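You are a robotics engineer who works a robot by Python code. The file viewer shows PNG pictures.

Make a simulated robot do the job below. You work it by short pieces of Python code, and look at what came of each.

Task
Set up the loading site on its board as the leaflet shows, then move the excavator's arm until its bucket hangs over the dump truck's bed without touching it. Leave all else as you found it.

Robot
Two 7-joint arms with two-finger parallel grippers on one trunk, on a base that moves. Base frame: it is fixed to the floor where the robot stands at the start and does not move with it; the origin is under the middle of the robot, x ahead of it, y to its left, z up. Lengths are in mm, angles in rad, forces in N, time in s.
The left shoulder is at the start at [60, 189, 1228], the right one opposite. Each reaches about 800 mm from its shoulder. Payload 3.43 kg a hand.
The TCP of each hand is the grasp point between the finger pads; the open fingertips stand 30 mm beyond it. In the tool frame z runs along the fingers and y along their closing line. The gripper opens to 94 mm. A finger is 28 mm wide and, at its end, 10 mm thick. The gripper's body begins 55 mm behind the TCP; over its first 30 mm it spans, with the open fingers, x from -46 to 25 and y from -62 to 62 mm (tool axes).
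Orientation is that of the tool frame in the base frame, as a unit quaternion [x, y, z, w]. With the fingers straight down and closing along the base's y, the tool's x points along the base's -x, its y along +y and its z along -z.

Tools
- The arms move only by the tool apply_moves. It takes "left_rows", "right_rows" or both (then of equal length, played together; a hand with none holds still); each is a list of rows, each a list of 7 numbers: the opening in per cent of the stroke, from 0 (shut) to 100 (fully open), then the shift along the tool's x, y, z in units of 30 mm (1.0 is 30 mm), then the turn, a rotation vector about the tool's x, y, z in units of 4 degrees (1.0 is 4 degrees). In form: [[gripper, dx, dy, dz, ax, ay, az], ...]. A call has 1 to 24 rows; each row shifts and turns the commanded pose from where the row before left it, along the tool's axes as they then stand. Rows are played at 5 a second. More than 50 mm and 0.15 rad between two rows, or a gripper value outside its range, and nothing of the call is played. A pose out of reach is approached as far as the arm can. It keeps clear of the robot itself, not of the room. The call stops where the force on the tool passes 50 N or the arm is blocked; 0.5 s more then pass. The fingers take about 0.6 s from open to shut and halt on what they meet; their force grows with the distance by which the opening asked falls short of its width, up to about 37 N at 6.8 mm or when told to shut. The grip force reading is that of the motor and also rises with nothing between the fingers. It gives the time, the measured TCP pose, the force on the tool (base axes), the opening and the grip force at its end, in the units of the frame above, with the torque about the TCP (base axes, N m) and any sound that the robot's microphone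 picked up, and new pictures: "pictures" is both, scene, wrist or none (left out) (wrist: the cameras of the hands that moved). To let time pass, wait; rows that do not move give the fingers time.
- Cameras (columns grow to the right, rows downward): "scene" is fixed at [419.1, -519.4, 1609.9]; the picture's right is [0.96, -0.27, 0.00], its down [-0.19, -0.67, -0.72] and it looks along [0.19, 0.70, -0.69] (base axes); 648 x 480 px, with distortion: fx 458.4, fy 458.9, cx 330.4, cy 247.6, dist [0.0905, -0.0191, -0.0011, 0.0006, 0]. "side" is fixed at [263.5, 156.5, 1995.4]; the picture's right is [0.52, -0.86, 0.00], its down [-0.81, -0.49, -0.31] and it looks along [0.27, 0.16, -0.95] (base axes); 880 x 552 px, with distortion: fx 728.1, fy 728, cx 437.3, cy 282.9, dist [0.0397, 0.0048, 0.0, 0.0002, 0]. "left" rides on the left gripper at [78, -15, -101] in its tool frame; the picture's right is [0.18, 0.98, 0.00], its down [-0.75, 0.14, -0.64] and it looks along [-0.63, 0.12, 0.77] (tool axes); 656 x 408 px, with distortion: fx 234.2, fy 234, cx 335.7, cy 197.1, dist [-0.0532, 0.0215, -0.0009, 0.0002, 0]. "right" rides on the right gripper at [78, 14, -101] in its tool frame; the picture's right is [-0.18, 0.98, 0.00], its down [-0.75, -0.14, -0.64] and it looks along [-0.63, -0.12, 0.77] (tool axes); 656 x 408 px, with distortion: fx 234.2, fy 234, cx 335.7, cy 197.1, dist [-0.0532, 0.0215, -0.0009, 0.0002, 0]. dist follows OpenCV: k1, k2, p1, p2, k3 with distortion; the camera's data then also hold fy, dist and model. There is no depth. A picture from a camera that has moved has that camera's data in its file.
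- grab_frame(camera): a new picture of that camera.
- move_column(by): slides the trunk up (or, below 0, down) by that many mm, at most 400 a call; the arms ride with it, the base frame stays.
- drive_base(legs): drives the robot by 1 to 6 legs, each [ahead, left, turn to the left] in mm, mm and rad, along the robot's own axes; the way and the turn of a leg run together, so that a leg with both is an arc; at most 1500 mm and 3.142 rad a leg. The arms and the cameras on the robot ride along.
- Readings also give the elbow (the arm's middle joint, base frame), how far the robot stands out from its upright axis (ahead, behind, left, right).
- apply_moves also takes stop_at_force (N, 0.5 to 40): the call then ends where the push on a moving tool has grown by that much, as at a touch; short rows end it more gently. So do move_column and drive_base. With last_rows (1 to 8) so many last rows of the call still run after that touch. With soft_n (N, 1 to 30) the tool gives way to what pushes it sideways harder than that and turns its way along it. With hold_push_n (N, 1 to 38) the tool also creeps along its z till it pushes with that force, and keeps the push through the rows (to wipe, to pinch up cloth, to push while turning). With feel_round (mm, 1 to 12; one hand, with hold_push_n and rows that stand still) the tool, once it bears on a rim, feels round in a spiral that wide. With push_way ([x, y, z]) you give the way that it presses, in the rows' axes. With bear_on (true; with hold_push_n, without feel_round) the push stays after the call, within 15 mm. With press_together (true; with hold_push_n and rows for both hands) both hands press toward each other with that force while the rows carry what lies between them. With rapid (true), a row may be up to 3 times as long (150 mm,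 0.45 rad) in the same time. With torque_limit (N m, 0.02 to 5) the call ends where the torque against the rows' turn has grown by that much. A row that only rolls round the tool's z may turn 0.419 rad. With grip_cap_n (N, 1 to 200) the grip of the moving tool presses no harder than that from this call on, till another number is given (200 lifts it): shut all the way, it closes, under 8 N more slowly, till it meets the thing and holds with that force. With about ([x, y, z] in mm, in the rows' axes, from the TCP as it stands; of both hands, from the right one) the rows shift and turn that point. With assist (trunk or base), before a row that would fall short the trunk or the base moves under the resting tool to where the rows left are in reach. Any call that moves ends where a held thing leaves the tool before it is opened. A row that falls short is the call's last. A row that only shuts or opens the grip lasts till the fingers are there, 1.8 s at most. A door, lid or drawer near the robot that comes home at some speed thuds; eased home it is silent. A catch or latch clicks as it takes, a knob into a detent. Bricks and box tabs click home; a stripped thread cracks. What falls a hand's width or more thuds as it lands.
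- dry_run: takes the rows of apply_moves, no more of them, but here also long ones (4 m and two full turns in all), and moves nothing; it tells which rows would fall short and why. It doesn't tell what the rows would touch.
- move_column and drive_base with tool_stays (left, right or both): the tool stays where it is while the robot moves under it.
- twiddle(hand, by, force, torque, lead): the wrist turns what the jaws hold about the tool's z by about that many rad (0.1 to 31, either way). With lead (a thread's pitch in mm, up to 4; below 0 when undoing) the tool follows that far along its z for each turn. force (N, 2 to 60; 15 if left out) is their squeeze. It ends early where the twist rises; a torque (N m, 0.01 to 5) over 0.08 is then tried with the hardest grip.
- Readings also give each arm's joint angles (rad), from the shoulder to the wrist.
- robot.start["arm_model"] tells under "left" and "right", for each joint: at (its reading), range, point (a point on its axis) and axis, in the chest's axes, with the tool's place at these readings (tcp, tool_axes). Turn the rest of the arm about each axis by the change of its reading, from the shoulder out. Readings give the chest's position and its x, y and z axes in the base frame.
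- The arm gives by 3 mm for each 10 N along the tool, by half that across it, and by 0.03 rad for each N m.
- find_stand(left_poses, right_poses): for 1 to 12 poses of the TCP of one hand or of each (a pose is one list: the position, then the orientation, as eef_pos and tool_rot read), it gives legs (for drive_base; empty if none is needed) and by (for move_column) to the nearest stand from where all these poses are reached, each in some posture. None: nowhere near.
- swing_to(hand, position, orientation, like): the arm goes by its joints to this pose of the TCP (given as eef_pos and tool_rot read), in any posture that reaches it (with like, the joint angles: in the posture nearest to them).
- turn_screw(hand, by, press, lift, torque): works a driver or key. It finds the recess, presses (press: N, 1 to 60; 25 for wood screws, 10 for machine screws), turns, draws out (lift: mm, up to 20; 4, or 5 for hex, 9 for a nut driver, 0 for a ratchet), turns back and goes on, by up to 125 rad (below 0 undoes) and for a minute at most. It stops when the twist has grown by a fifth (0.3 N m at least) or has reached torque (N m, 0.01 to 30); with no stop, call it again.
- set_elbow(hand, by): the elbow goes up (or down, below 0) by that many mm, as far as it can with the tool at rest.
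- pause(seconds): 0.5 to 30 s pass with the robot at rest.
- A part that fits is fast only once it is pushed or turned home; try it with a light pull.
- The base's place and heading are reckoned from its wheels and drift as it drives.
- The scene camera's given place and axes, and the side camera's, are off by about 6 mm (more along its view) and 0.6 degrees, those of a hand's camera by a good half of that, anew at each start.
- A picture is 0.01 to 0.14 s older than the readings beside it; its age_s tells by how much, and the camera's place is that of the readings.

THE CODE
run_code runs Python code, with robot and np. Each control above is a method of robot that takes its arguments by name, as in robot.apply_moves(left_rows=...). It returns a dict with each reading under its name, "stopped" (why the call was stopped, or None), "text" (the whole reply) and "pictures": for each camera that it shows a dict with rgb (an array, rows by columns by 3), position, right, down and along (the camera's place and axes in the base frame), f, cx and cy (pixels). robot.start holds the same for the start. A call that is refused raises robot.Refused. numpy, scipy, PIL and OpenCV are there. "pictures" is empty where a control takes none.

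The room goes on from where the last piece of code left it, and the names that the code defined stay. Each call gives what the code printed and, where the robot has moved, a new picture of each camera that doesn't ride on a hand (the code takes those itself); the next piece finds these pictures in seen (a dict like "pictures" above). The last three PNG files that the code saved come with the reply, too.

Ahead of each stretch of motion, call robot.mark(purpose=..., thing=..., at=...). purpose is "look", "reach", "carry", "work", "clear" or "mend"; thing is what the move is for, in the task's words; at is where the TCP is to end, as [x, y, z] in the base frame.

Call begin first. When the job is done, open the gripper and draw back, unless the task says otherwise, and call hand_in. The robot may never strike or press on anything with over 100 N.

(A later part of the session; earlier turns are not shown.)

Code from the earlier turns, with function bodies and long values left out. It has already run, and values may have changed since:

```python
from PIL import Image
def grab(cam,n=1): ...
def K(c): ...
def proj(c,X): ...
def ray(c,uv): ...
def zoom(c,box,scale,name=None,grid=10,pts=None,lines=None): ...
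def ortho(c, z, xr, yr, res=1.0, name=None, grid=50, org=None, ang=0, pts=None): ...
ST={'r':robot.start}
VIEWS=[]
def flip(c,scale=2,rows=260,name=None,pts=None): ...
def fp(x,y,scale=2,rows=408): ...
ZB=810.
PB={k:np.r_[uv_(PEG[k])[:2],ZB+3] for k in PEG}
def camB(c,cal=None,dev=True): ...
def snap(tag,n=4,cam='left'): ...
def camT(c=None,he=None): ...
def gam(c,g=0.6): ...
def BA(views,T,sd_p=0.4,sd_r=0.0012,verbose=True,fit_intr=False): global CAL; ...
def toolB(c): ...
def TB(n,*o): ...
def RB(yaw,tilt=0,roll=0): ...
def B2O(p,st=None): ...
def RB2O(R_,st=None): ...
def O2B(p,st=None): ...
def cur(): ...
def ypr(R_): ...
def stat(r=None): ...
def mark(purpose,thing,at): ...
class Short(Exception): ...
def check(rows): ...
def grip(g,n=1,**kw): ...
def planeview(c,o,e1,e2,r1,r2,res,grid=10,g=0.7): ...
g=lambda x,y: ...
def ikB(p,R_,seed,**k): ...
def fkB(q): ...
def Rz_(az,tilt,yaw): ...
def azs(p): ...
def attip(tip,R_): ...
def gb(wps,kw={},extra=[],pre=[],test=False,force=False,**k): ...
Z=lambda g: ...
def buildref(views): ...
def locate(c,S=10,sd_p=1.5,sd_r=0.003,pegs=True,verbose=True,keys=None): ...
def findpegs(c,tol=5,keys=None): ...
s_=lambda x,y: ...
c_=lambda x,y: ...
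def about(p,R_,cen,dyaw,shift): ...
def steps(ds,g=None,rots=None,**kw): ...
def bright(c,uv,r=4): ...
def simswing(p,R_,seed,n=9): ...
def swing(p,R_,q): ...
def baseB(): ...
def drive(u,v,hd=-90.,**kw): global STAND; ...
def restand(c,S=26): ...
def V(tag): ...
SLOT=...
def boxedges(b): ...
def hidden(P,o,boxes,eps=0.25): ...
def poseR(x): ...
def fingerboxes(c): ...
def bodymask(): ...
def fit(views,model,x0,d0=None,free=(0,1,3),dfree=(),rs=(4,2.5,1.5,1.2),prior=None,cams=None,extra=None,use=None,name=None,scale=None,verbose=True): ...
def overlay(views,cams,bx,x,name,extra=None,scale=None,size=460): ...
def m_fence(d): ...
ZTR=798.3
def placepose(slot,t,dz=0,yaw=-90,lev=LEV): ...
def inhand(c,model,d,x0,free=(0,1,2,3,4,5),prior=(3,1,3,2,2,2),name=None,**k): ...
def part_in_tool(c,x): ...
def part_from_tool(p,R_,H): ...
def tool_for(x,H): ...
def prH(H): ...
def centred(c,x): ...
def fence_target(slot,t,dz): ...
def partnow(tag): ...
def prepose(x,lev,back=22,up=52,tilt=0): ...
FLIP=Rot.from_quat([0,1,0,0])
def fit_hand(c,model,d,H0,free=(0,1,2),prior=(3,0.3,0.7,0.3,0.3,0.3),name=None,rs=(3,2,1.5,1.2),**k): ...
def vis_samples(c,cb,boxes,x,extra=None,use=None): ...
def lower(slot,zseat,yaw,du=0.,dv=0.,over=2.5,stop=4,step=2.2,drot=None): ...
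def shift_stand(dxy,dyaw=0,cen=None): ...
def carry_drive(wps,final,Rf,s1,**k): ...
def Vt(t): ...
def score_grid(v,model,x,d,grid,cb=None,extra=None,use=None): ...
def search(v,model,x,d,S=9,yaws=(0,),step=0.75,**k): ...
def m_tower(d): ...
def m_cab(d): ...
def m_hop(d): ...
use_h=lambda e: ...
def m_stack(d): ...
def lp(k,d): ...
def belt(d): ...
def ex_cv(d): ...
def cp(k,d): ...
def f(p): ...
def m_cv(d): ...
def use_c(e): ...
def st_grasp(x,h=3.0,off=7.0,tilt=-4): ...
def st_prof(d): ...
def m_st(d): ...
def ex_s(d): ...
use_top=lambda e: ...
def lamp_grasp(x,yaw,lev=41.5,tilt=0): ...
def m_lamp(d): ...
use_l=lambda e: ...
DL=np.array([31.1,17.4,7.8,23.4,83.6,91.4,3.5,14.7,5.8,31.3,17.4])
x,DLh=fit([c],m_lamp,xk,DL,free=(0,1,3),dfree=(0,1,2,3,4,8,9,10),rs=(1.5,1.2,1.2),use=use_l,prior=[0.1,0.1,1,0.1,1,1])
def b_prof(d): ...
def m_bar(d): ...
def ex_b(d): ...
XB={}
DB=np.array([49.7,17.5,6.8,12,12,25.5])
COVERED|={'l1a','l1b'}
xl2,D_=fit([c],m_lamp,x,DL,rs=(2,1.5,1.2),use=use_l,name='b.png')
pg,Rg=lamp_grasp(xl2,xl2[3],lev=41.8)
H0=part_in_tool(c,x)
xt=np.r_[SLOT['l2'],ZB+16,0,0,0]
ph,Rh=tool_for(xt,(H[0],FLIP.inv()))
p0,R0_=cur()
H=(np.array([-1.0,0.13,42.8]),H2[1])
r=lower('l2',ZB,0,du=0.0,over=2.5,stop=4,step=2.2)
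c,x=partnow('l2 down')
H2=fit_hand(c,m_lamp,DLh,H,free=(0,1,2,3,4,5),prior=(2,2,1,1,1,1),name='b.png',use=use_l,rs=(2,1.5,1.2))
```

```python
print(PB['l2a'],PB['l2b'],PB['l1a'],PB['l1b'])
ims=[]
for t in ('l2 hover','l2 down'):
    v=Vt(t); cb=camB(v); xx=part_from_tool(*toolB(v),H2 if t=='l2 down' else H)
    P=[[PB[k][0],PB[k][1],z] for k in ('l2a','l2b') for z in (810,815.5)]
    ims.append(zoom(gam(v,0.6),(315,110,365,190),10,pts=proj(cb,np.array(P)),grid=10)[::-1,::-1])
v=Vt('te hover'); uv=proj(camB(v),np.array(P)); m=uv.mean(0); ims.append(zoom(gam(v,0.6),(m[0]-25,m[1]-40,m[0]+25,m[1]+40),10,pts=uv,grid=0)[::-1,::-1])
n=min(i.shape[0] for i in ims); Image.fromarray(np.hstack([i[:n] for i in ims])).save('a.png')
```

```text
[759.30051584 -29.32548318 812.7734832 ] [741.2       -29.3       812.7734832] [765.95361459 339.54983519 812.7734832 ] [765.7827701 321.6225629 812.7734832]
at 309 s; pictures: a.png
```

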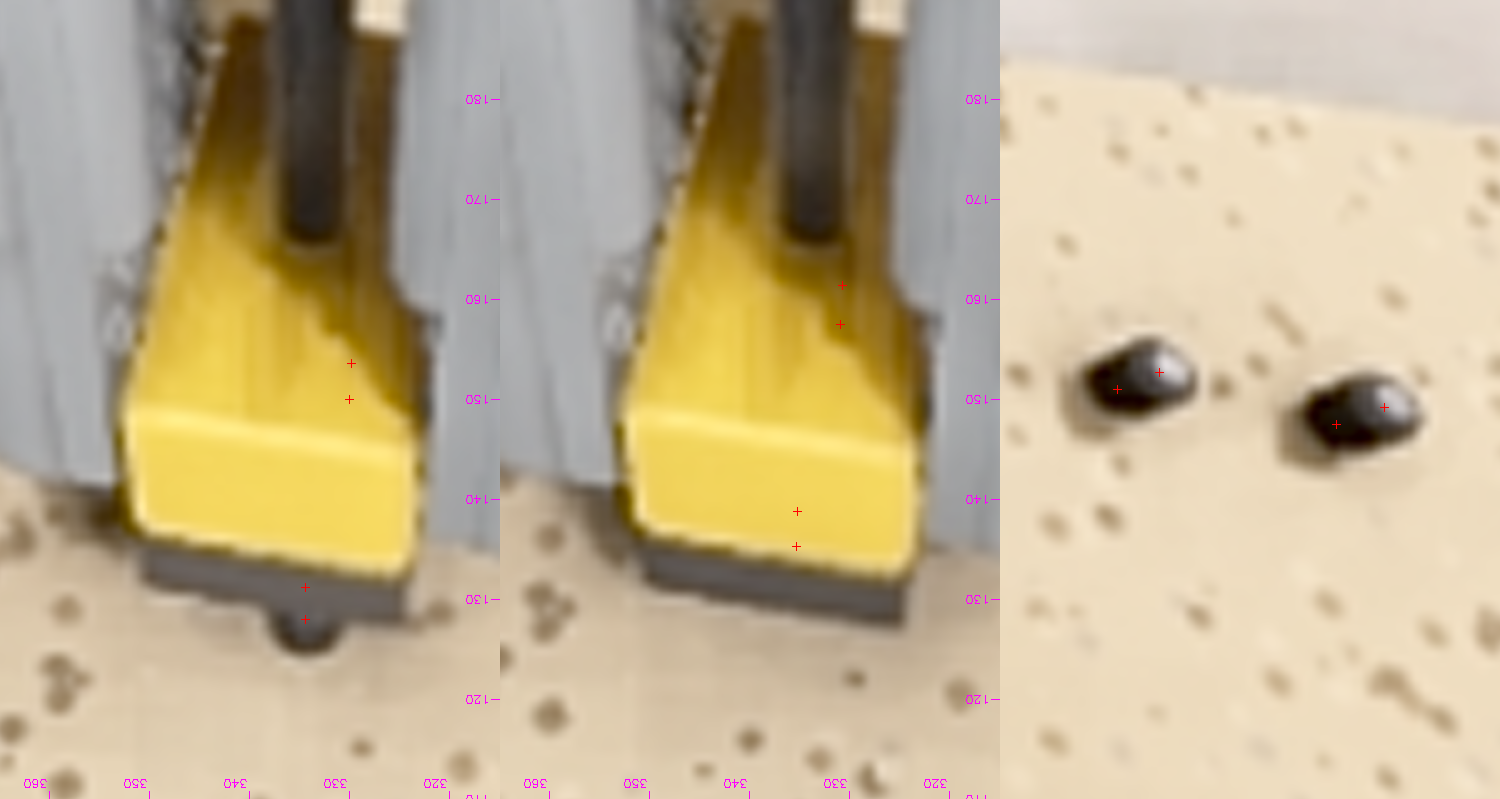

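```python
H=(np.array([-1.2,0.15,43.4]),H2[1])
r=steps([[0.1,-0.6,0],[0,0,-1.2],[0,0,-1.6],[0,0,-1.6],[0,0,-1.4],[0,0,0]],rots=[[0.4,0,0.3]]+[[0,0,0]]*5,stop_at_force=5)
c,x=partnow('l2 down2')
H2=fit_hand(c,m_lamp,DLh,H,free=(0,1,2,3,4,5),prior=(2,2,1,1,1,1),name='b.png',use=use_l,rs=(2,1.5,1.2))
print(part_from_tool(*toolB(c),H2).round(2),SLOT['l2'])
flip(c,2.2,260,'a.png')
```

```text
t 310.5 stop None | B [748.7 -29.7 853.3] ypr [ 0.41 -0.26  0.18] | F [ 0.4 -1.1  3. ] M [-0.06 -0.03 -0.03] | open 17.4 gf 10.2 | q [ 1.86  0.59  0.61  1.58 -0.01  0.37 -0.27]
locate l2 down2 patches 56 pegs 3 med 0.06 inl 59 dev [-0.02  0.44 -0.65] [ 0.03 -0.18 -0.02] -> tool [749.   -29.21 852.9 ] [ 0.39 -0.08  0.21]
   part [ 7.5013e+02 -2.8890e+01  8.0950e+02  1.2000e-01  5.1000e-01 -2.2000e-01]
fit [ 0.37  0.01 -0.89 -0.02  0.06 -0.01] dims [30.4  18.1   6.73 23.53 83.19 91.4   3.5  14.7   5.97 30.49 17.71] n [83] med 0.2 sd [0.23 0.21 0.52 0.48 0.2  0.14]
in tool [-1.56  0.15 44.3 ] [0.44 0.49 0.3 ]
[ 7.5049e+02 -2.8890e+01  8.0860e+02  9.0000e-02  5.7000e-01 -2.4000e-01] (750.2, -29.3)
at 310 s; pictures: scene, side, b.png, a.png
```

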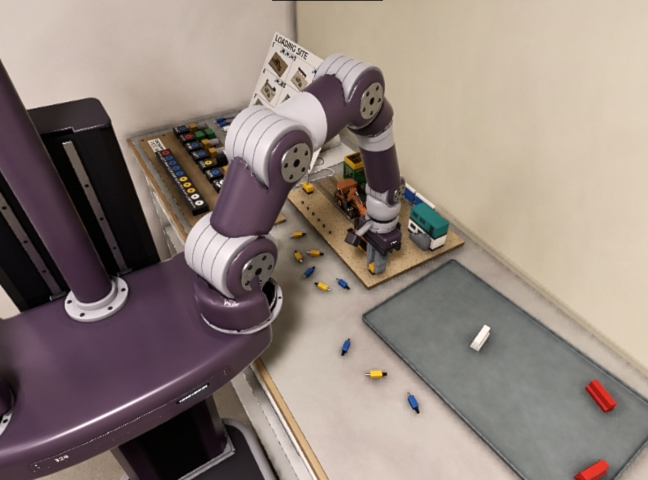

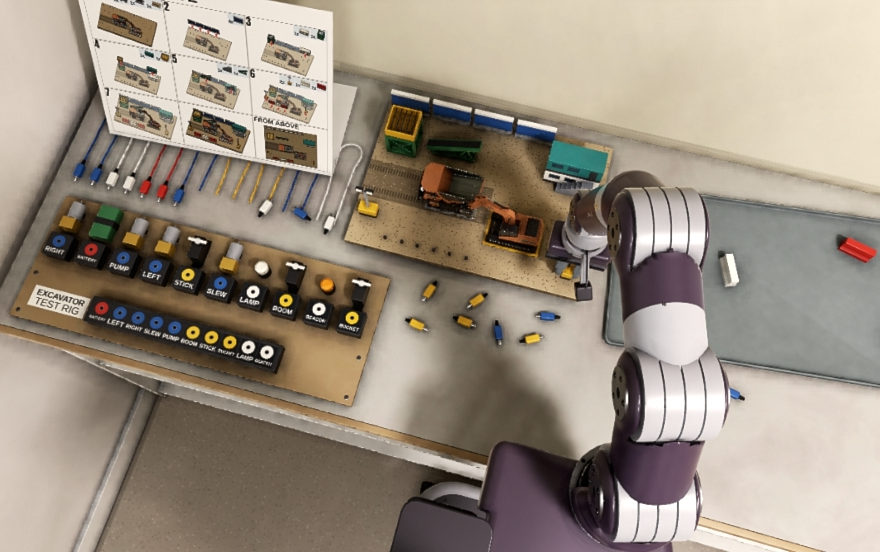

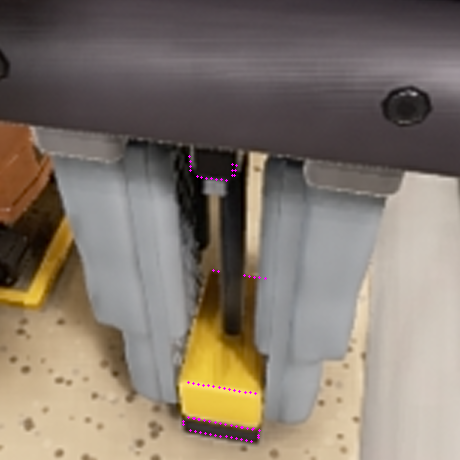

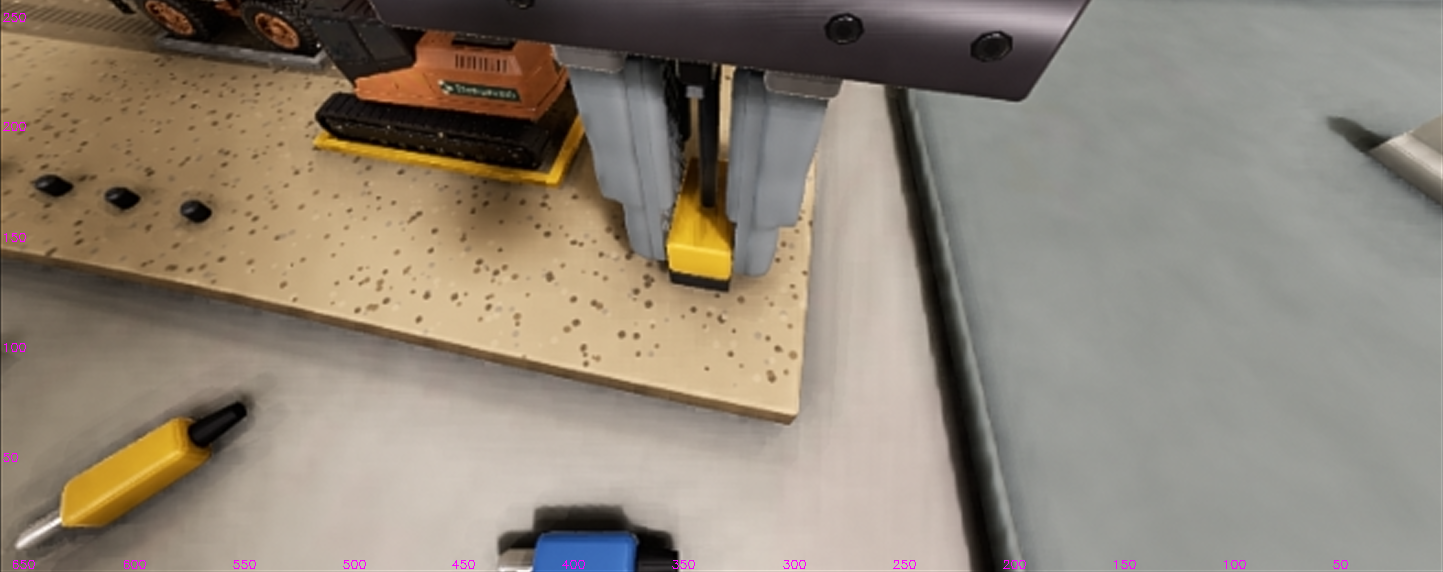

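```python
ct=camT()
def onplaneT(uv,z):
    d=ray(ct,np.array(uv,float)); return ct['position']+d*(z-ct['position'][2])/d[2]
for nm,(fx,fy) in (('left corner',(385,25)),('right corner',(1022,101))):
    uv=fp(fx,fy,2.2,260); print(nm,[onplaneT(uv,z).round(1) for z in (-55,-58)])
ims=[]
P=np.array([790,125,885.])
for v in VIEWS[25:]:
    cb=camB(v); uv=proj(cb,P); d=P-cb['position']
    if d@cb['along']>0.5*np.linalg.norm(d) and 20<uv[0]<636 and 10<uv[1]<225: print(v['id'],v['tag'],uv.round(),np.linalg.norm(d).round(),cb['position'].round())
sv=grab('side',8); sv['fixed']='side'; cv_=grab('scene',8); cv_['fixed']='scene'
```

```text
left corner [array([ 23.9,  47.5, -55. ]), array([ 27.2,  43.7, -58. ])]
right corner [array([ 23.4, -47.4, -55. ]), array([ 26.7, -45.3, -58. ])]
38 f2 high [27. 23.] 218.0 [ 922.  164. 1054.]
83 cv high [208. 195.] 239.0 [ 879.  278. 1046.]
at 310 s; pictures: none, as the robot has not moved
```

```python
ims=[]
for v in (Vt('cv high'),Vt('f2 high2'),Vt('f2 high'),Vt('fF pre'),Vt('cv hover'),Vt('exc down')):
    cb=camB(v); P=np.array([790,140,890.]); uv=proj(cb,P); h=np.clip(234*60/np.linalg.norm(P-cb['position']),25,110); print(v['tag'],uv.round(),cb['position'].round())
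    ims.append(zoom(gam(v,0.7),(uv[0]-h,uv[1]-h,uv[0]+h+1,uv[1]+h+1),480/(2*h),grid=0)[:480,:480][::-1,::-1])
Image.fromarray(np.vstack([np.hstack(ims[:3]),np.hstack(ims[3:])])).save('a.png')
Image.fromarray(ortho(camB(sv),900,(720,880),(0,260),0.2,grid=20)).save('b.png'); print(camB(sv)['position'],camB(cv_)['position'])
```

```text
cv high [202. 185.] [ 879.  278. 1046.]
f2 high2 [119. 222.] [ 922.  313. 1050.]
f2 high [-17. -24.] [ 922.  164. 1054.]
fF pre [ 50413. -25403.] [814.  35. 960.]
cv hover [118. 278.] [901. 294. 967.]
exc down [311. 285.] [809. -44. 955.]
[ 288.98896085   73.41707081 1993.34490137] [ 255.71884581 -614.88552951 1605.95818373]
at 310 s; pictures: a.png, b.png
```

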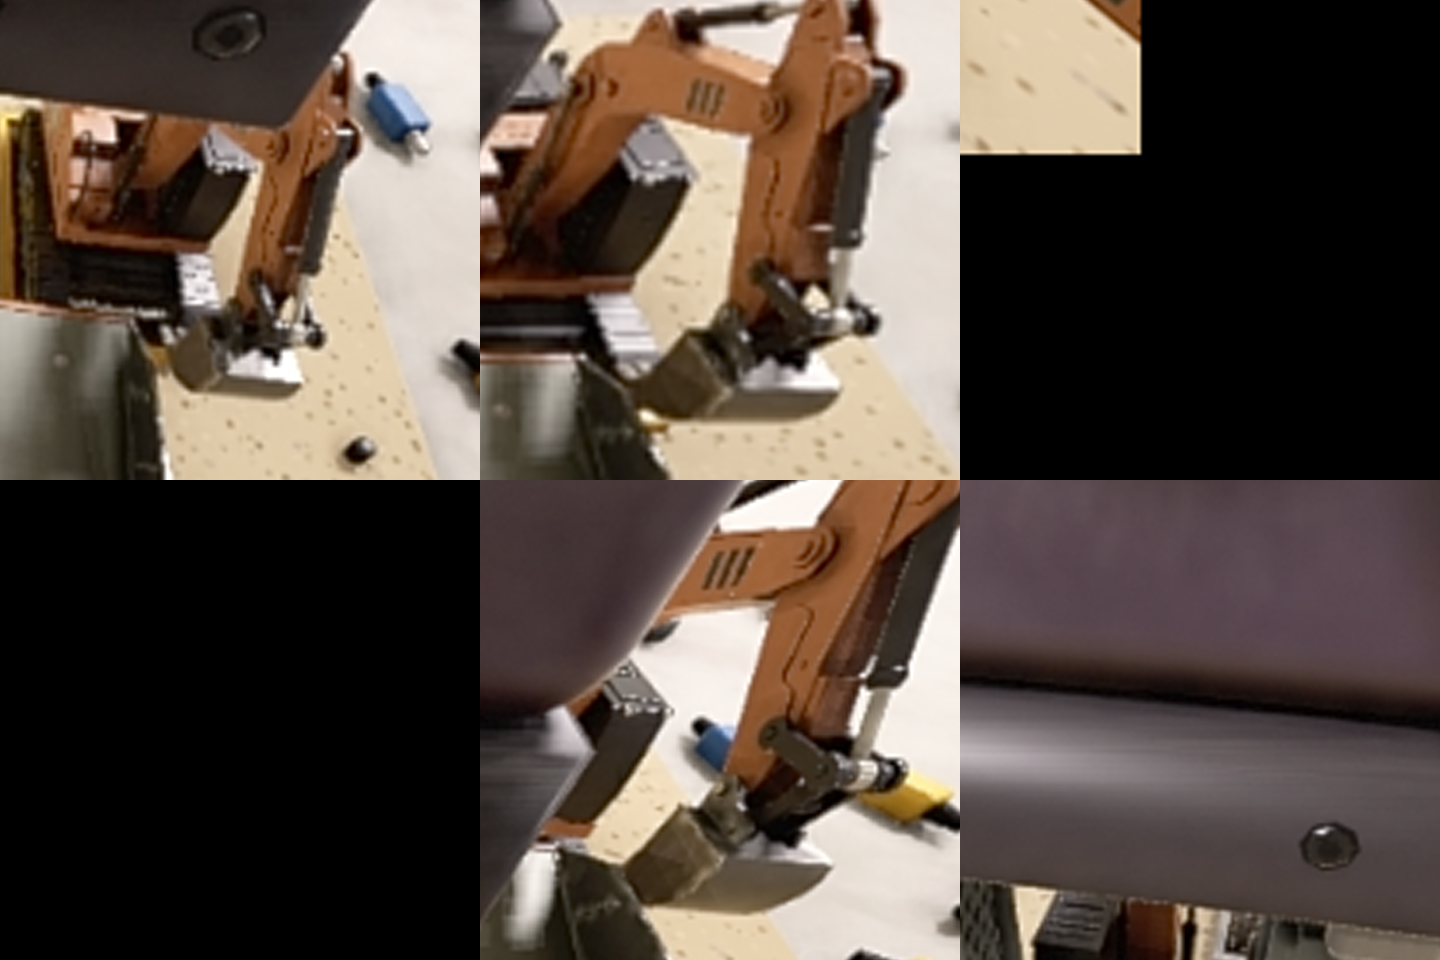

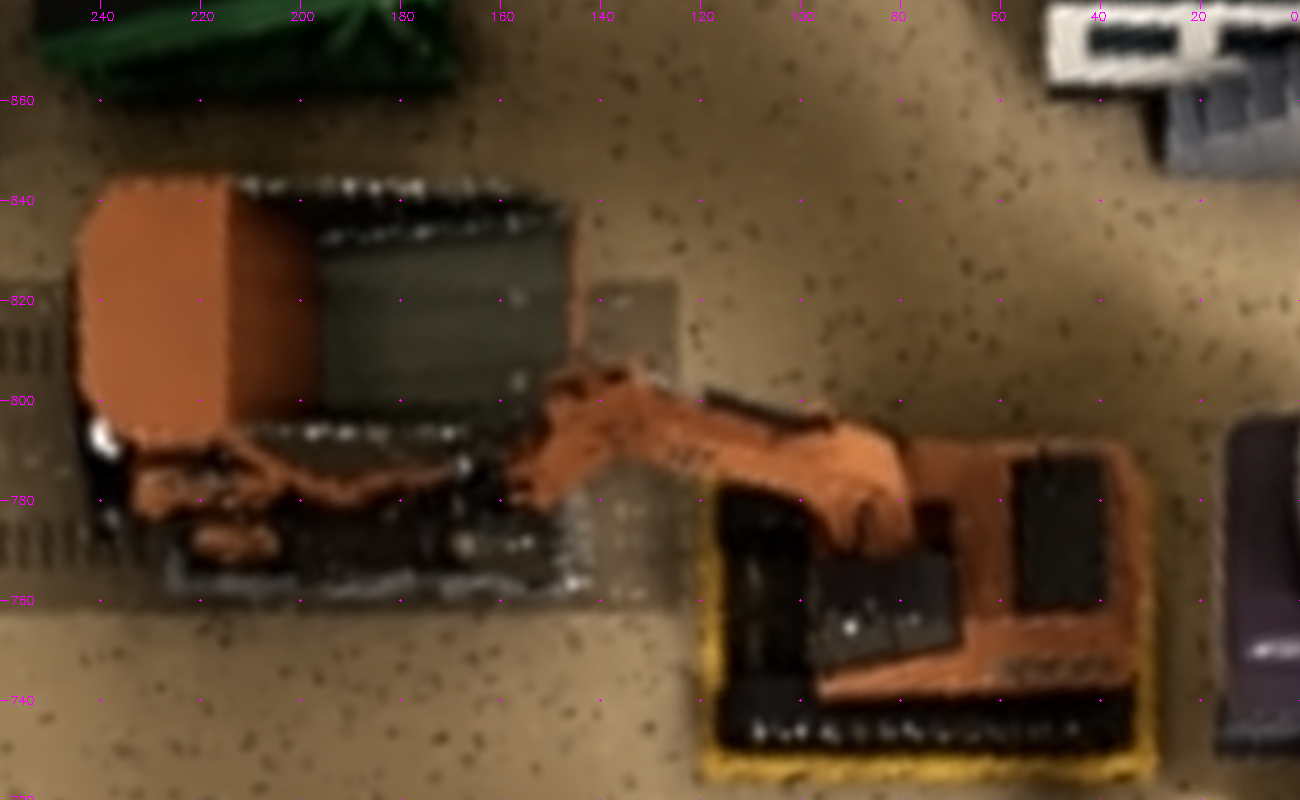

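```python
vs_=[Vt('cv high'),Vt('f2 high2'),Vt('f2 high'),Vt('fF pre'),Vt('cv hover')]
def cr(X,Y):
    i=int(X//480)+3*int(Y//480); v=vs_[i]; cb=camB(v); P=np.array([790,140,890.]); uv=proj(cb,P); h=np.clip(234*60/np.linalg.norm(P-cb['position']),25,110); s=480/(2*h)
    return v,np.array([uv[0]-h+(479-X%480)/s,uv[1]-h+(479-Y%480)/s])
EX={}
EX['stick pivot +u']=TB('stick pivot +u',cr(278,147),cr(770,108),cr(818,548))
EX['link pin +u']=TB('link pin on stick',cr(257,277),cr(762,268),cr(772,733))
EX['link top -u']=TB('link top -u end',cr(322,338),cr(876,322),cr(902,772))
EX['link top +u']=TB('link top +u end',cr(273,333),cr(802,322),cr(822,772))
EX['bucket -u']=TB('bucket -u corner',cr(303,383),cr(840,386),cr(833,863))
EX['bucket +u']=TB('bucket +u corner',cr(213,375),cr(713,385),cr(713,862))
EX['bucket pivot +u']=TB('bucket pivot +u',cr(229,307),cr(727,315),cr(730,788))
EX['cyl top']=TB('bucket cyl top +u',cr(321,125),cr(846,70))
```

```text
stick pivot +u [793.7 138.2 917.6] 0.69
link pin on stick [791.2 154.1 895.6] 0.56
link top -u end [783.7 170.1 899.3] 0.37
link top +u end [792.1 168.9 897.6] 0.67
bucket -u corner [779.4 169.3 882.3] 0.55
bucket +u corner [796.4 168.9 880.2] 1.34
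bucket pivot +u [793.2 156.6 886.7] 0.96
bucket cyl top +u [793.2 145.7 930.7] 0.1
at 310 s; pictures: none, as the robot has not moved
```

```python
XB['rB'],_=fit([Vt('l2 pre')],m_bar,XB['rB']+[1,1,0,0,0,0],DB,rs=(3,2,1.5,1.2),use=use_c,extra=ex_b)
def bar_side(x,yaw,tilt,low=12.3):
    R_=RB(yaw,tilt); return attip(np.asarray(x[:3],float)+[0,0,low+14*abs(np.sin(np.radians(tilt)))],R_),R_
q0=np.array(ST['r']['left_joint angles'])
for t in (9,10,11,12):
    pg,Rg=bar_side(XB['rB'],XB['rB'][3],t); Hh=(Rg.inv().apply(XB['rB'][:3]-pg),Rg.inv()*poseR(XB['rB']))
    out=[]
    for p,R_ in ((pg,Rg),(pg+[-5,5,40],Rg),tool_for(np.r_[SLOT['b3'],ZB,90,0,-3],Hh),tool_for(np.r_[SLOT['b3'],ZB+14,90,0,-3],Hh)):
        q,e=ikB(p,R_,q0,w=0.003); out.append((round(e,1),q[[0,4,5,6]].round(2)))
    print(t,out, tool_for(np.r_[SLOT['b3'],ZB,90,0,-3],Hh)[0].round(1))
```

```text
fit [ 783.32 -576.02  798.3    -5.      0.      0.  ] dims [49.7 17.5  6.8 12.  12.  25.5] n [143] med 0.17 sd [0.16 0.05 0.17]
9 [(np.float64(0.0), array([ 0.69, -0.14,  0.91,  0.88])), (np.float64(0.0), array([ 0.68, -0.15,  0.91,  0.88])), (np.float64(0.0), array([ 2.24, -0.25,  0.37,  1.13])), (np.float64(0.0), array([ 2.24, -0.24,  0.39,  1.12]))] [723.8 154.  854.1]
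10 [(np.float64(0.0), array([ 0.68, -0.16,  0.88,  0.9 ])), (np.float64(0.0), array([ 0.68, -0.17,  0.88,  0.9 ])), (np.float64(0.0), array([ 2.23, -0.29,  0.37,  1.18])), (np.float64(0.0), array([ 2.23, -0.28,  0.39,  1.16]))] [723.8 153.5 854.2]
11 [(np.float64(0.0), array([ 0.67, -0.19,  0.86,  0.92])), (np.float64(0.0), array([ 0.67, -0.19,  0.86,  0.92])), (np.float64(0.0), array([ 2.22,  2.63, -0.25, -1.73])), (np.float64(0.0), array([ 2.22, -0.32,  0.39,  1.21]))] [723.8 153.  854.4]
12 [(np.float64(0.0), array([ 0.67, -0.21,  0.83,  0.94])), (np.float64(0.0), array([ 0.67, -0.21,  0.83,  0.94])), (np.float64(0.0), array([ 2.22,  2.53, -0.24, -1.63])), (np.float64(0.0), array([ 2.22,  2.59, -0.26, -1.69]))] [723.8 152.5 854.5]
at 310 s; pictures: none, as the robot has not moved
```

```python
COVERED|={'l2a','l2b'}
pg,Rg=bar_side(XB['rB'],XB['rB'][3],12); pp=pg+[-10,6,42]
p0,R0_=cur()
mark('clear','second lamp mast',p0+[44,0,28])
r=gb([(p0+[4,0,10],R0_,40),(p0+[46,0,28],R0_,40)],pre=[Z(28),Z(38)],vmax=20,blend=8)
c=snap('l2 rel'); locate(c)
XL2,_=fit([c],m_lamp,np.r_[SLOT['l2'],ZB,0,0,0],DL,free=(0,1,2,3),prior=[3,3,2,3,1,1],rs=(2,1.5,1.2),use=use_l,name='c.png')
mark('reach','red barrier',pg)
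r=gb([(np.array([800,-120,890.]),RB(-1,2),38),(np.array([785,-420,895.]),RB(-4,9),36),(pp,Rg,36)],vmax=38,blend=20)
c=snap('rB pre')
x=search(c,m_bar,XB['rB'],DB,S=7,use=use_c,extra=ex_b); XB['rB'],_=fit([c],m_bar,x,DB,rs=(2,1.5,1.2),use=use_c,extra=ex_b,name='b.png')
flip(c,2.2,260,'a.png')
```

```text
t 312.2 stop None | B [795.5 -27.6 880.6] ypr [ 0.4  -0.33  0.21] | F [ 0.2 -0.3 -0.5] M [ 0.01 -0.02 -0.02] | open 37.2 gf 0.0 | q [ 1.83  0.64  0.51  1.45 -0.    0.54 -0.25]
    rows 6 miss [ 0.5  1.6 -0.3] [0.   0.25 0.01]
locate l2 rel patches 62 pegs 2 med 0.07 inl 62 dev [-1.   -1.03 -0.94] [-0.05 -0.12 -0.02] -> tool [794.7  -28.71 879.79] [ 0.39 -0.21  0.16]
fit [ 7.4945e+02 -2.9230e+01  8.1081e+02  5.5000e-01  0.0000e+00  0.0000e+00] dims [31.1 17.4  7.8 23.4 83.6 91.4  3.5 14.7  5.8 31.3 17.4] n [336] med 0.24 sd [0.04 0.03 0.16 0.12]
t 316.2 stop None | B [ 766.1 -570.3  885.7] ypr [-5.01 12.19  0.05] | F [-0.2  0.5  0.1] M [-0.02  0.01 -0.01] | open 35.8 gf 0.1 | q [ 0.66  1.1   0.25  0.84 -0.21  0.82  0.96]
    rows 16 miss [-1.  -0.8  0.8] [ 0.04 -0.19  0.01]
search 15.27 [ 783.8 -576.3  798.3   -5.     0.     0. ]
fit [ 783.92 -576.09  798.3    -5.28    0.      0.  ] dims [49.7 17.5  6.8 12.  12.  25.5] n [205] med 0.29 sd [0.11 0.04 0.15]
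at 316 s; pictures: scene, side, c.png, b.png, a.png
```

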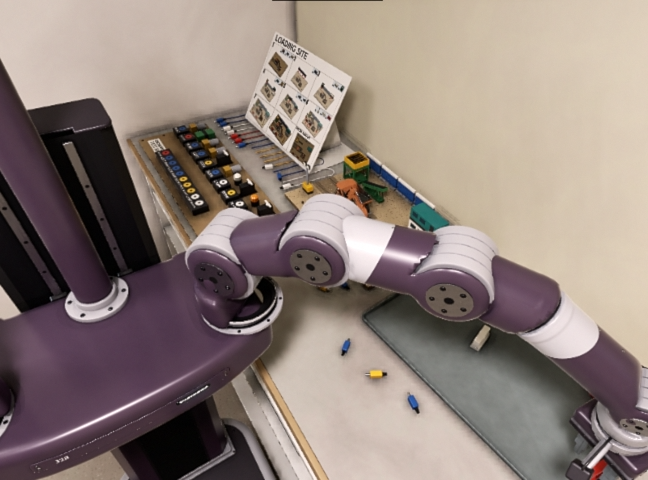

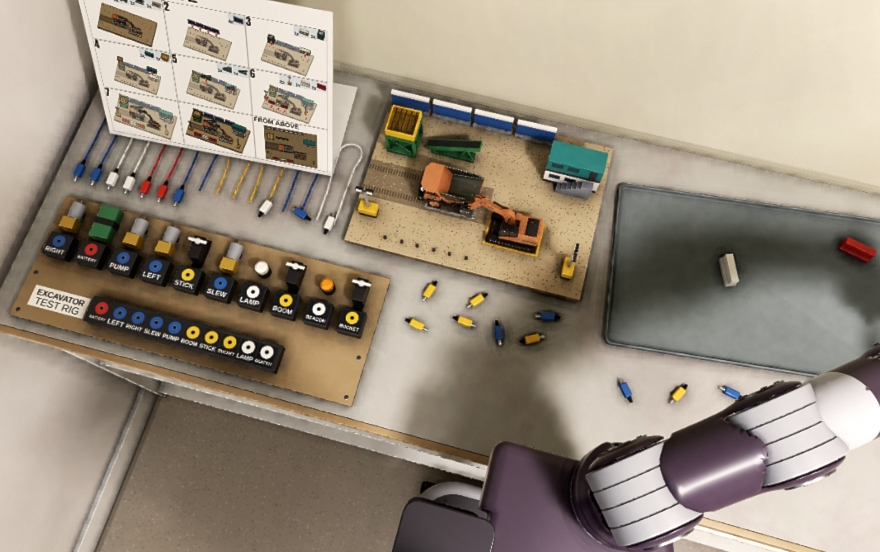

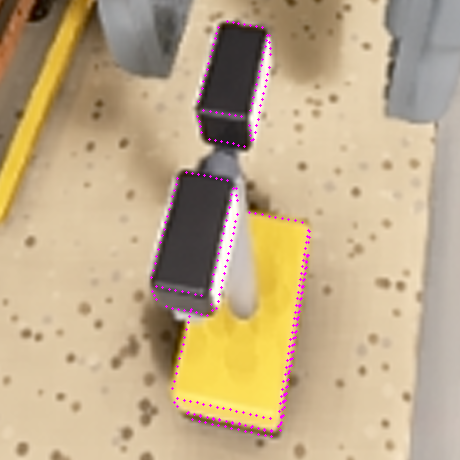

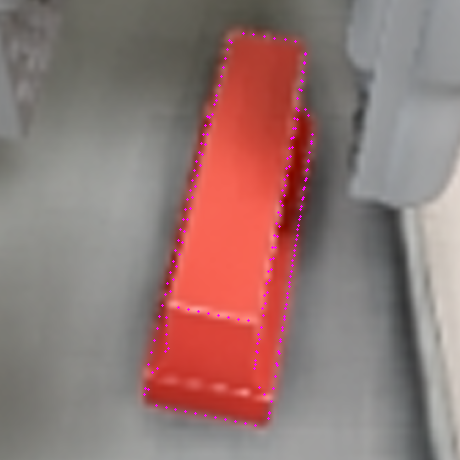

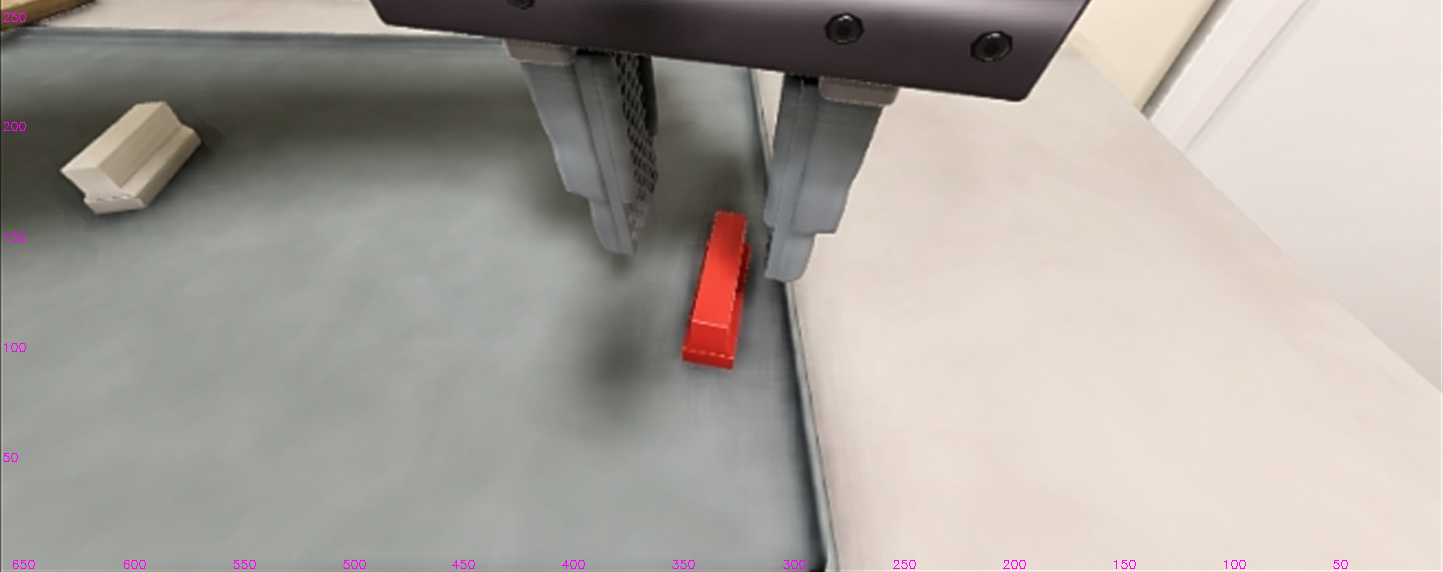

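```python
pg,Rg=bar_side(XB['rB'],XB['rB'][3],12,low=12.2)
r=gb([(pg+[-4,0,22],Rg,32),(pg,Rg,28)],vmax=20,blend=8,kw=dict(stop_at_force=5))
c=snap('rB at')
x=search(c,m_bar,XB['rB'],DB,S=3,step=0.5,use=use_c,extra=ex_b); x,_=fit([c],m_bar,x,DB,free=(0,1,2,3),prior=[3,3,1,3,1,1],rs=(1.5,1.2),use=use_c,extra=ex_b,name='b.png')
H0=part_in_tool(c,x); prH(H0); p,R_=toolB(c); print('low corner',(p+R_.apply([14,0,30]))[2]-x[2])
flip(c,2.2,260,'a.png')
```

```text
t 319.0 stop None | B [ 777.  -574.9  843.9] ypr [-5.44 11.91 -0.21] | F [-0.1  0.7 -0.2] M [0. 0. 0.] | open 26.2 gf 0.1 | q [ 0.67  1.26  0.2   0.72 -0.2   0.82  0.93]
    rows 4 miss [-0.8  0.6  1.2] [-0.2   0.11 -0.2 ]
search 14.85 [ 784.4 -575.1  798.3   -5.3    0.     0. ]
fit [ 783.68 -575.28  799.18   -4.37    0.      0.  ] dims [49.7 17.5  6.8 12.  12.  25.5] n [239] med 0.33 sd [0.25 0.04 0.33 0.13]
in tool [ 2.65  0.46 45.17] [-0.32 11.91 -1.09]
low corner 12.503808074954122
at 319 s; pictures: scene, side, b.png, a.png
```

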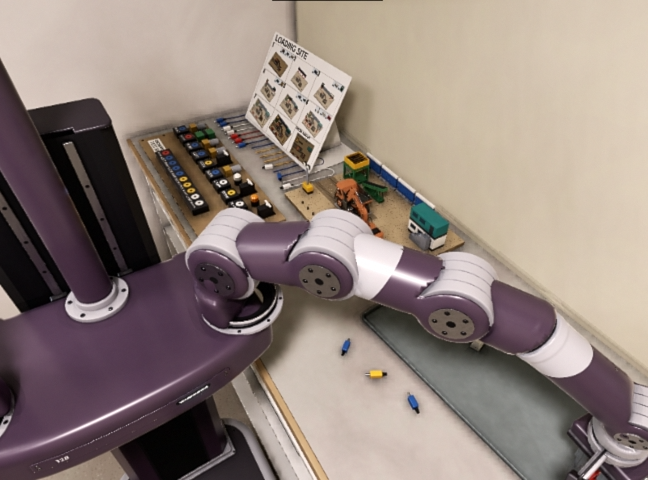

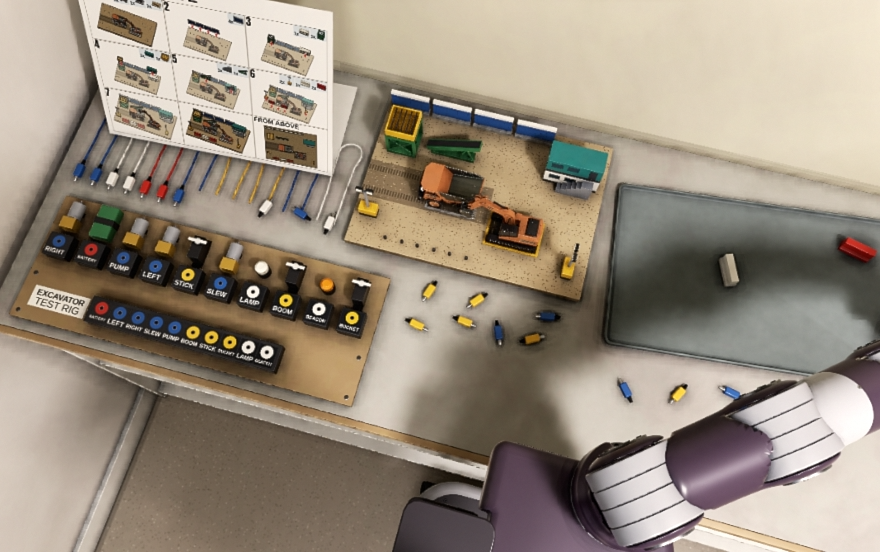

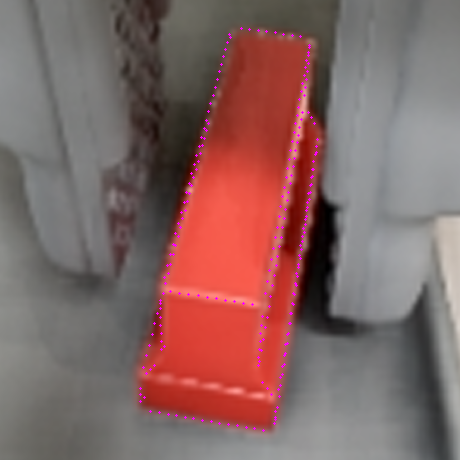

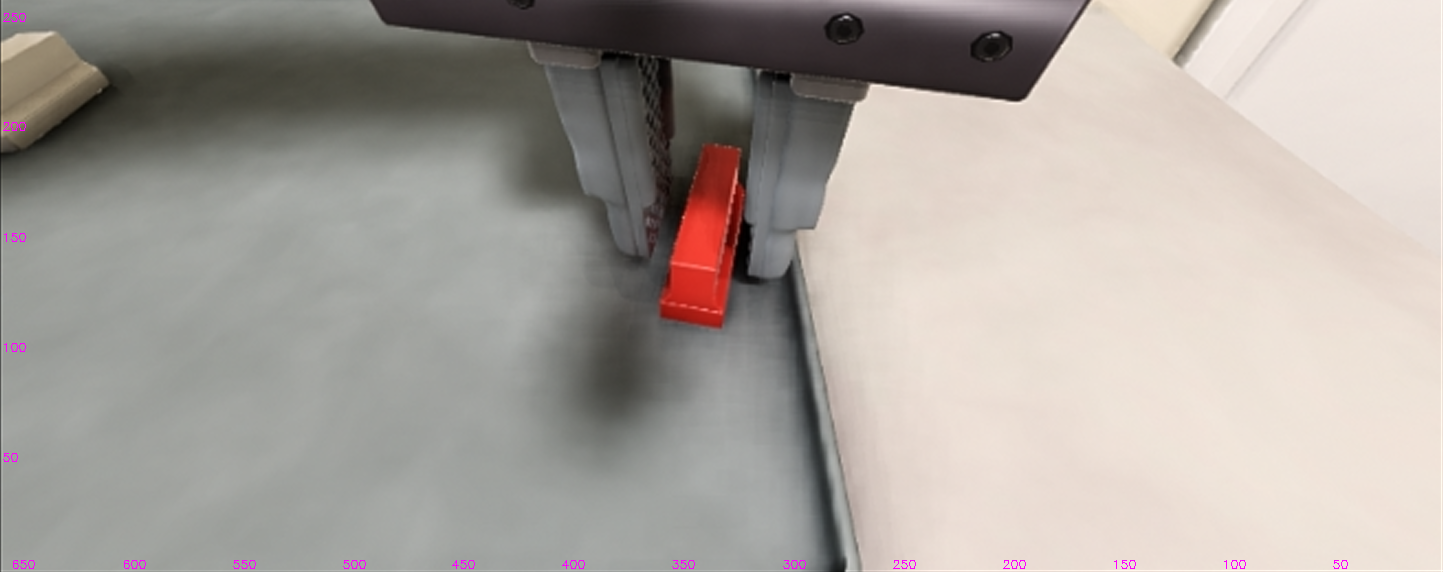

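```python
x,DBh=fit([c],m_bar,np.r_[784,-575.3,ZTR,-5.1,0,0],[50,18,7,12,12,26.],dfree=(0,1,2,3,4),rs=(1.5,1.2),use=use_c,extra=ex_b,prior=[3,3,1,0.3,1,1])
H0=part_in_tool(c,x); prH(H0)
r=steps([[0,0,-1.2],[0,0,0]],g=[22,0],grip_cap_n=9)
c=snap('rB held')
H=fit_hand(c,m_bar,DBh,(H0[0]*[1,0,1]-[0,0,1],H0[1]),free=(0,1,2,3,4),prior=(2,2,0.7,1,1,1),name='b.png',use=use_c,extra=ex_b,rs=(2,1.5,1.2))
print(part_from_tool(*toolB(c),H).round(2))
flip(c,2.2,260,'a.png')
```

```text
fit [ 784.41 -575.43  798.3    -5.01    0.      0.  ] dims [49.59 18.42  7.93 12.03 10.97 26.  ] n [241] med 0.19 sd [0.12 0.03 0.1  0.23 0.1  0.44 0.07 0.72]
in tool [ 2.11  0.38 46.18] [-0.26 11.91 -0.46]
t 320.5 stop None | B [ 775.9 -576.8  842.1] ypr [-5.51 11.66  0.03] | F [-0.1  1.1  1.2] M [ 0.04 -0.02  0.04] | open 11.3 gf 12.8 | q [ 0.67  1.27  0.19  0.71 -0.2   0.83  0.92]
fit [ 2.75  0.24 -2.12 -0.67 -1.12  0.  ] dims [49.59 18.42  7.93 12.03 10.97 26.  ] n [82] med 0.17 sd [0.31 0.1  0.45 0.22 0.22]
in tool [-0.14  0.27 47.82] [-0.18 10.79  0.22]
[ 7.8570e+02 -5.7742e+02  7.9534e+02 -5.7000e+00 -8.6000e-01  2.3000e-01]
at 321 s; pictures: scene, side, b.png, a.png
```

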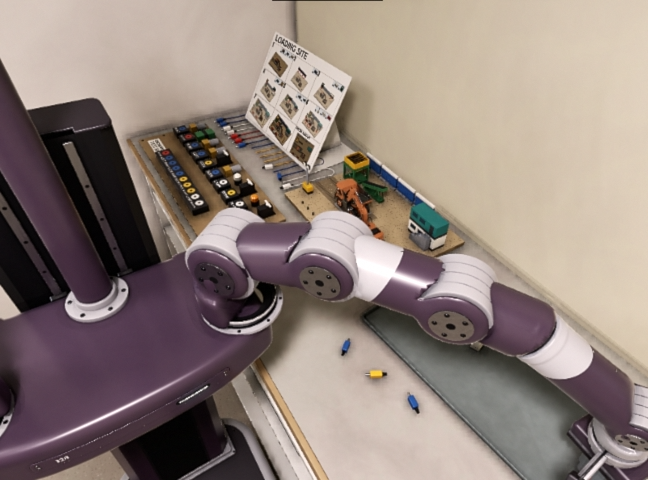

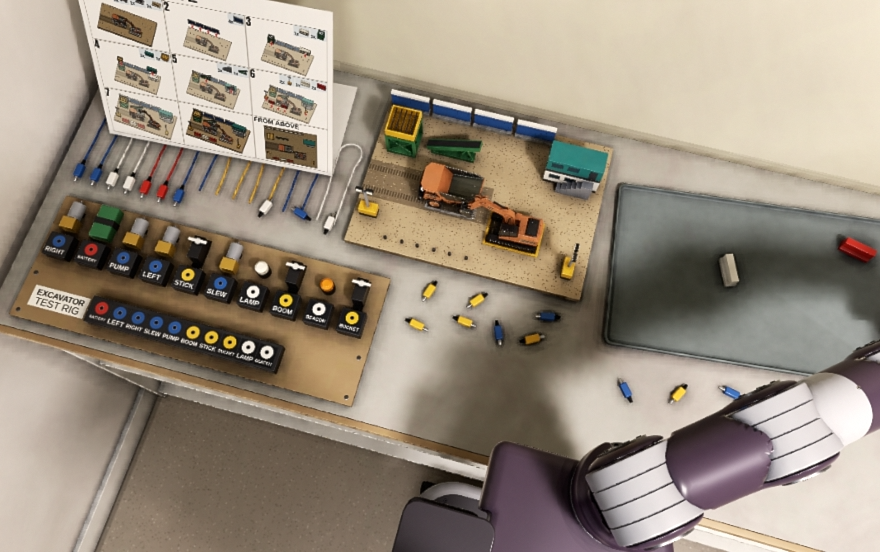

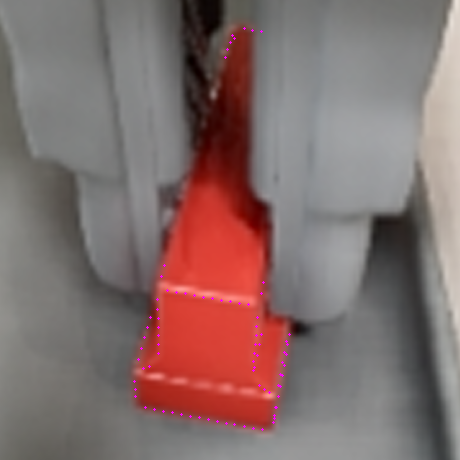

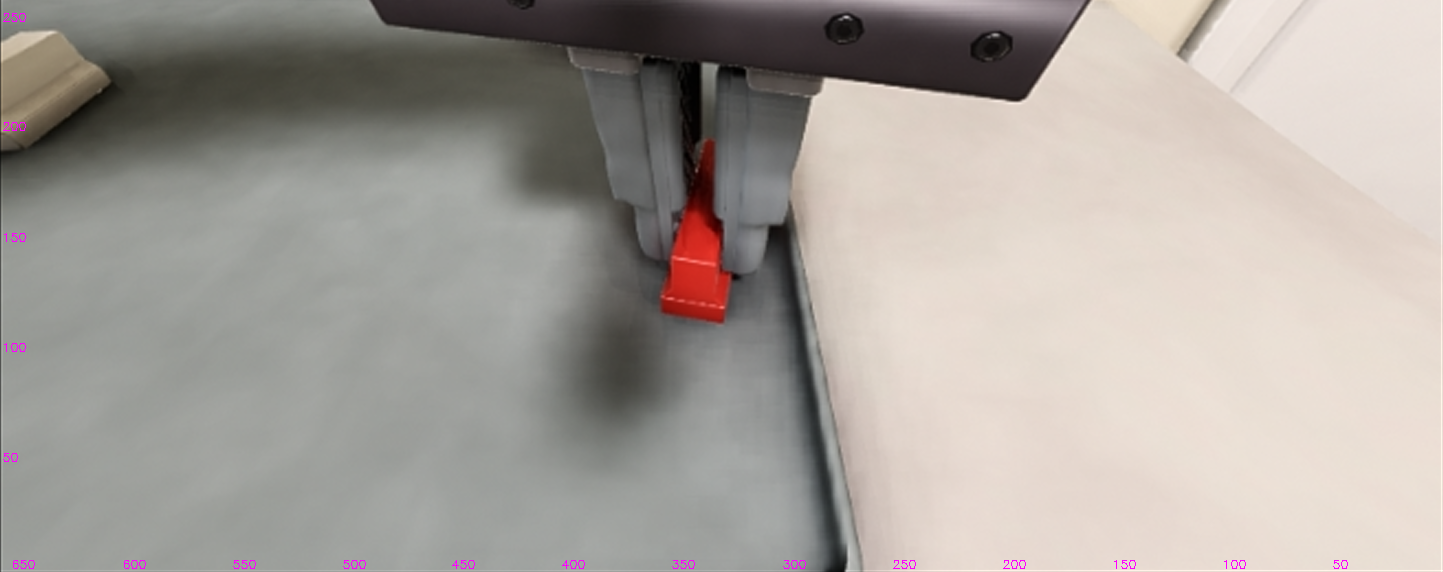

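```python
x,_=fit([c],m_bar,np.r_[784,-576.8,ZTR,-5.4,0,0],DBh,rs=(2,1.5,1.2),use=use_c,extra=ex_b,prior=[3,3,1,0.5,1,1])
H=part_in_tool(c,x); prH(H)
xt=np.r_[SLOT['b3'],ZB+14,90,0,-2]; ph,Rh=tool_for(xt,H); print(ph.round(1),ypr(Rh))
mark('carry','red barrier',ph)
p0,R0_=cur()
wps=[(p0+[-3,2,26],R0_,0),(np.array([745,-400,900.]),RB(12,8),0),(np.array([695,-90,936.]),RB(52,1),0),(np.array([692,10,932.]),RB(70,2),0),(ph+[-12,-24,22],RB(88,10),0),(ph,Rh,0)]
r=gb(wps,vmax=38,wmax=0.13,blend=16)
c,x=partnow('b3 hover')
H2=fit_hand(c,m_bar,DBh,H,free=(0,1,2,3,4),prior=(2,2,0.7,0.5,1,1),name='b.png',use=use_c,extra=ex_b,rs=(3,2,1.5,1.2))
print(part_from_tool(*toolB(c),H2).round(2),SLOT['b3'])
flip(c,2.2,260,'a.png')
```

```text
fit [ 783.66 -577.7   798.3    -5.84    0.      0.  ] dims [49.59 18.42  7.93 12.03 10.97 26.  ] n [84] med 0.19 sd [0.06 0.1  0.26]
in tool [ 1.23 -0.2  44.52] [ 0.06 11.66  0.33]
[724.4 150.9 867.8] [90.75 11.64 -2.01]
t 326.0 stop None | B [722.5 153.8 865.5] ypr [91.08 11.52 -2.47] | F [ 0.  -0.   0.5] M [0.01 0.02 0.  ] | open 11.2 gf 13.0 | q [ 2.22  0.6   0.66  1.39 -0.39  0.36  1.3 ]
    rows 22 miss [-1.9  2.9 -2.3] [-0.11 -0.44  0.25]
locate b3 hover patches 24 pegs 0 med 0.09 inl 23 dev [ 0.27 -1.5  -0.45] [ 0.13 -0.06  0.01] -> tool [722.85 152.52 865.26] [91.11 11.65 -2.53]
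   part [ 7.2486e+02  1.6034e+02  8.2146e+02  9.0260e+01 -2.0000e-02 -2.5100e+00]
fit [ 0.43 -0.42 -0.16 -0.69  1.64  0.  ] dims [49.59 18.42  7.93 12.03 10.97 26.  ] n [73] med 0.21 sd [0.4  0.11 0.51 0.26 0.92]
in tool [ 0.84 -0.63 44.76] [ 0.12 13.3   1.03]
[725.29 160.78 821.33  89.5    1.59  -2.51] (726.1, 158.7)
at 326 s; pictures: scene, side, b.png, a.png
```

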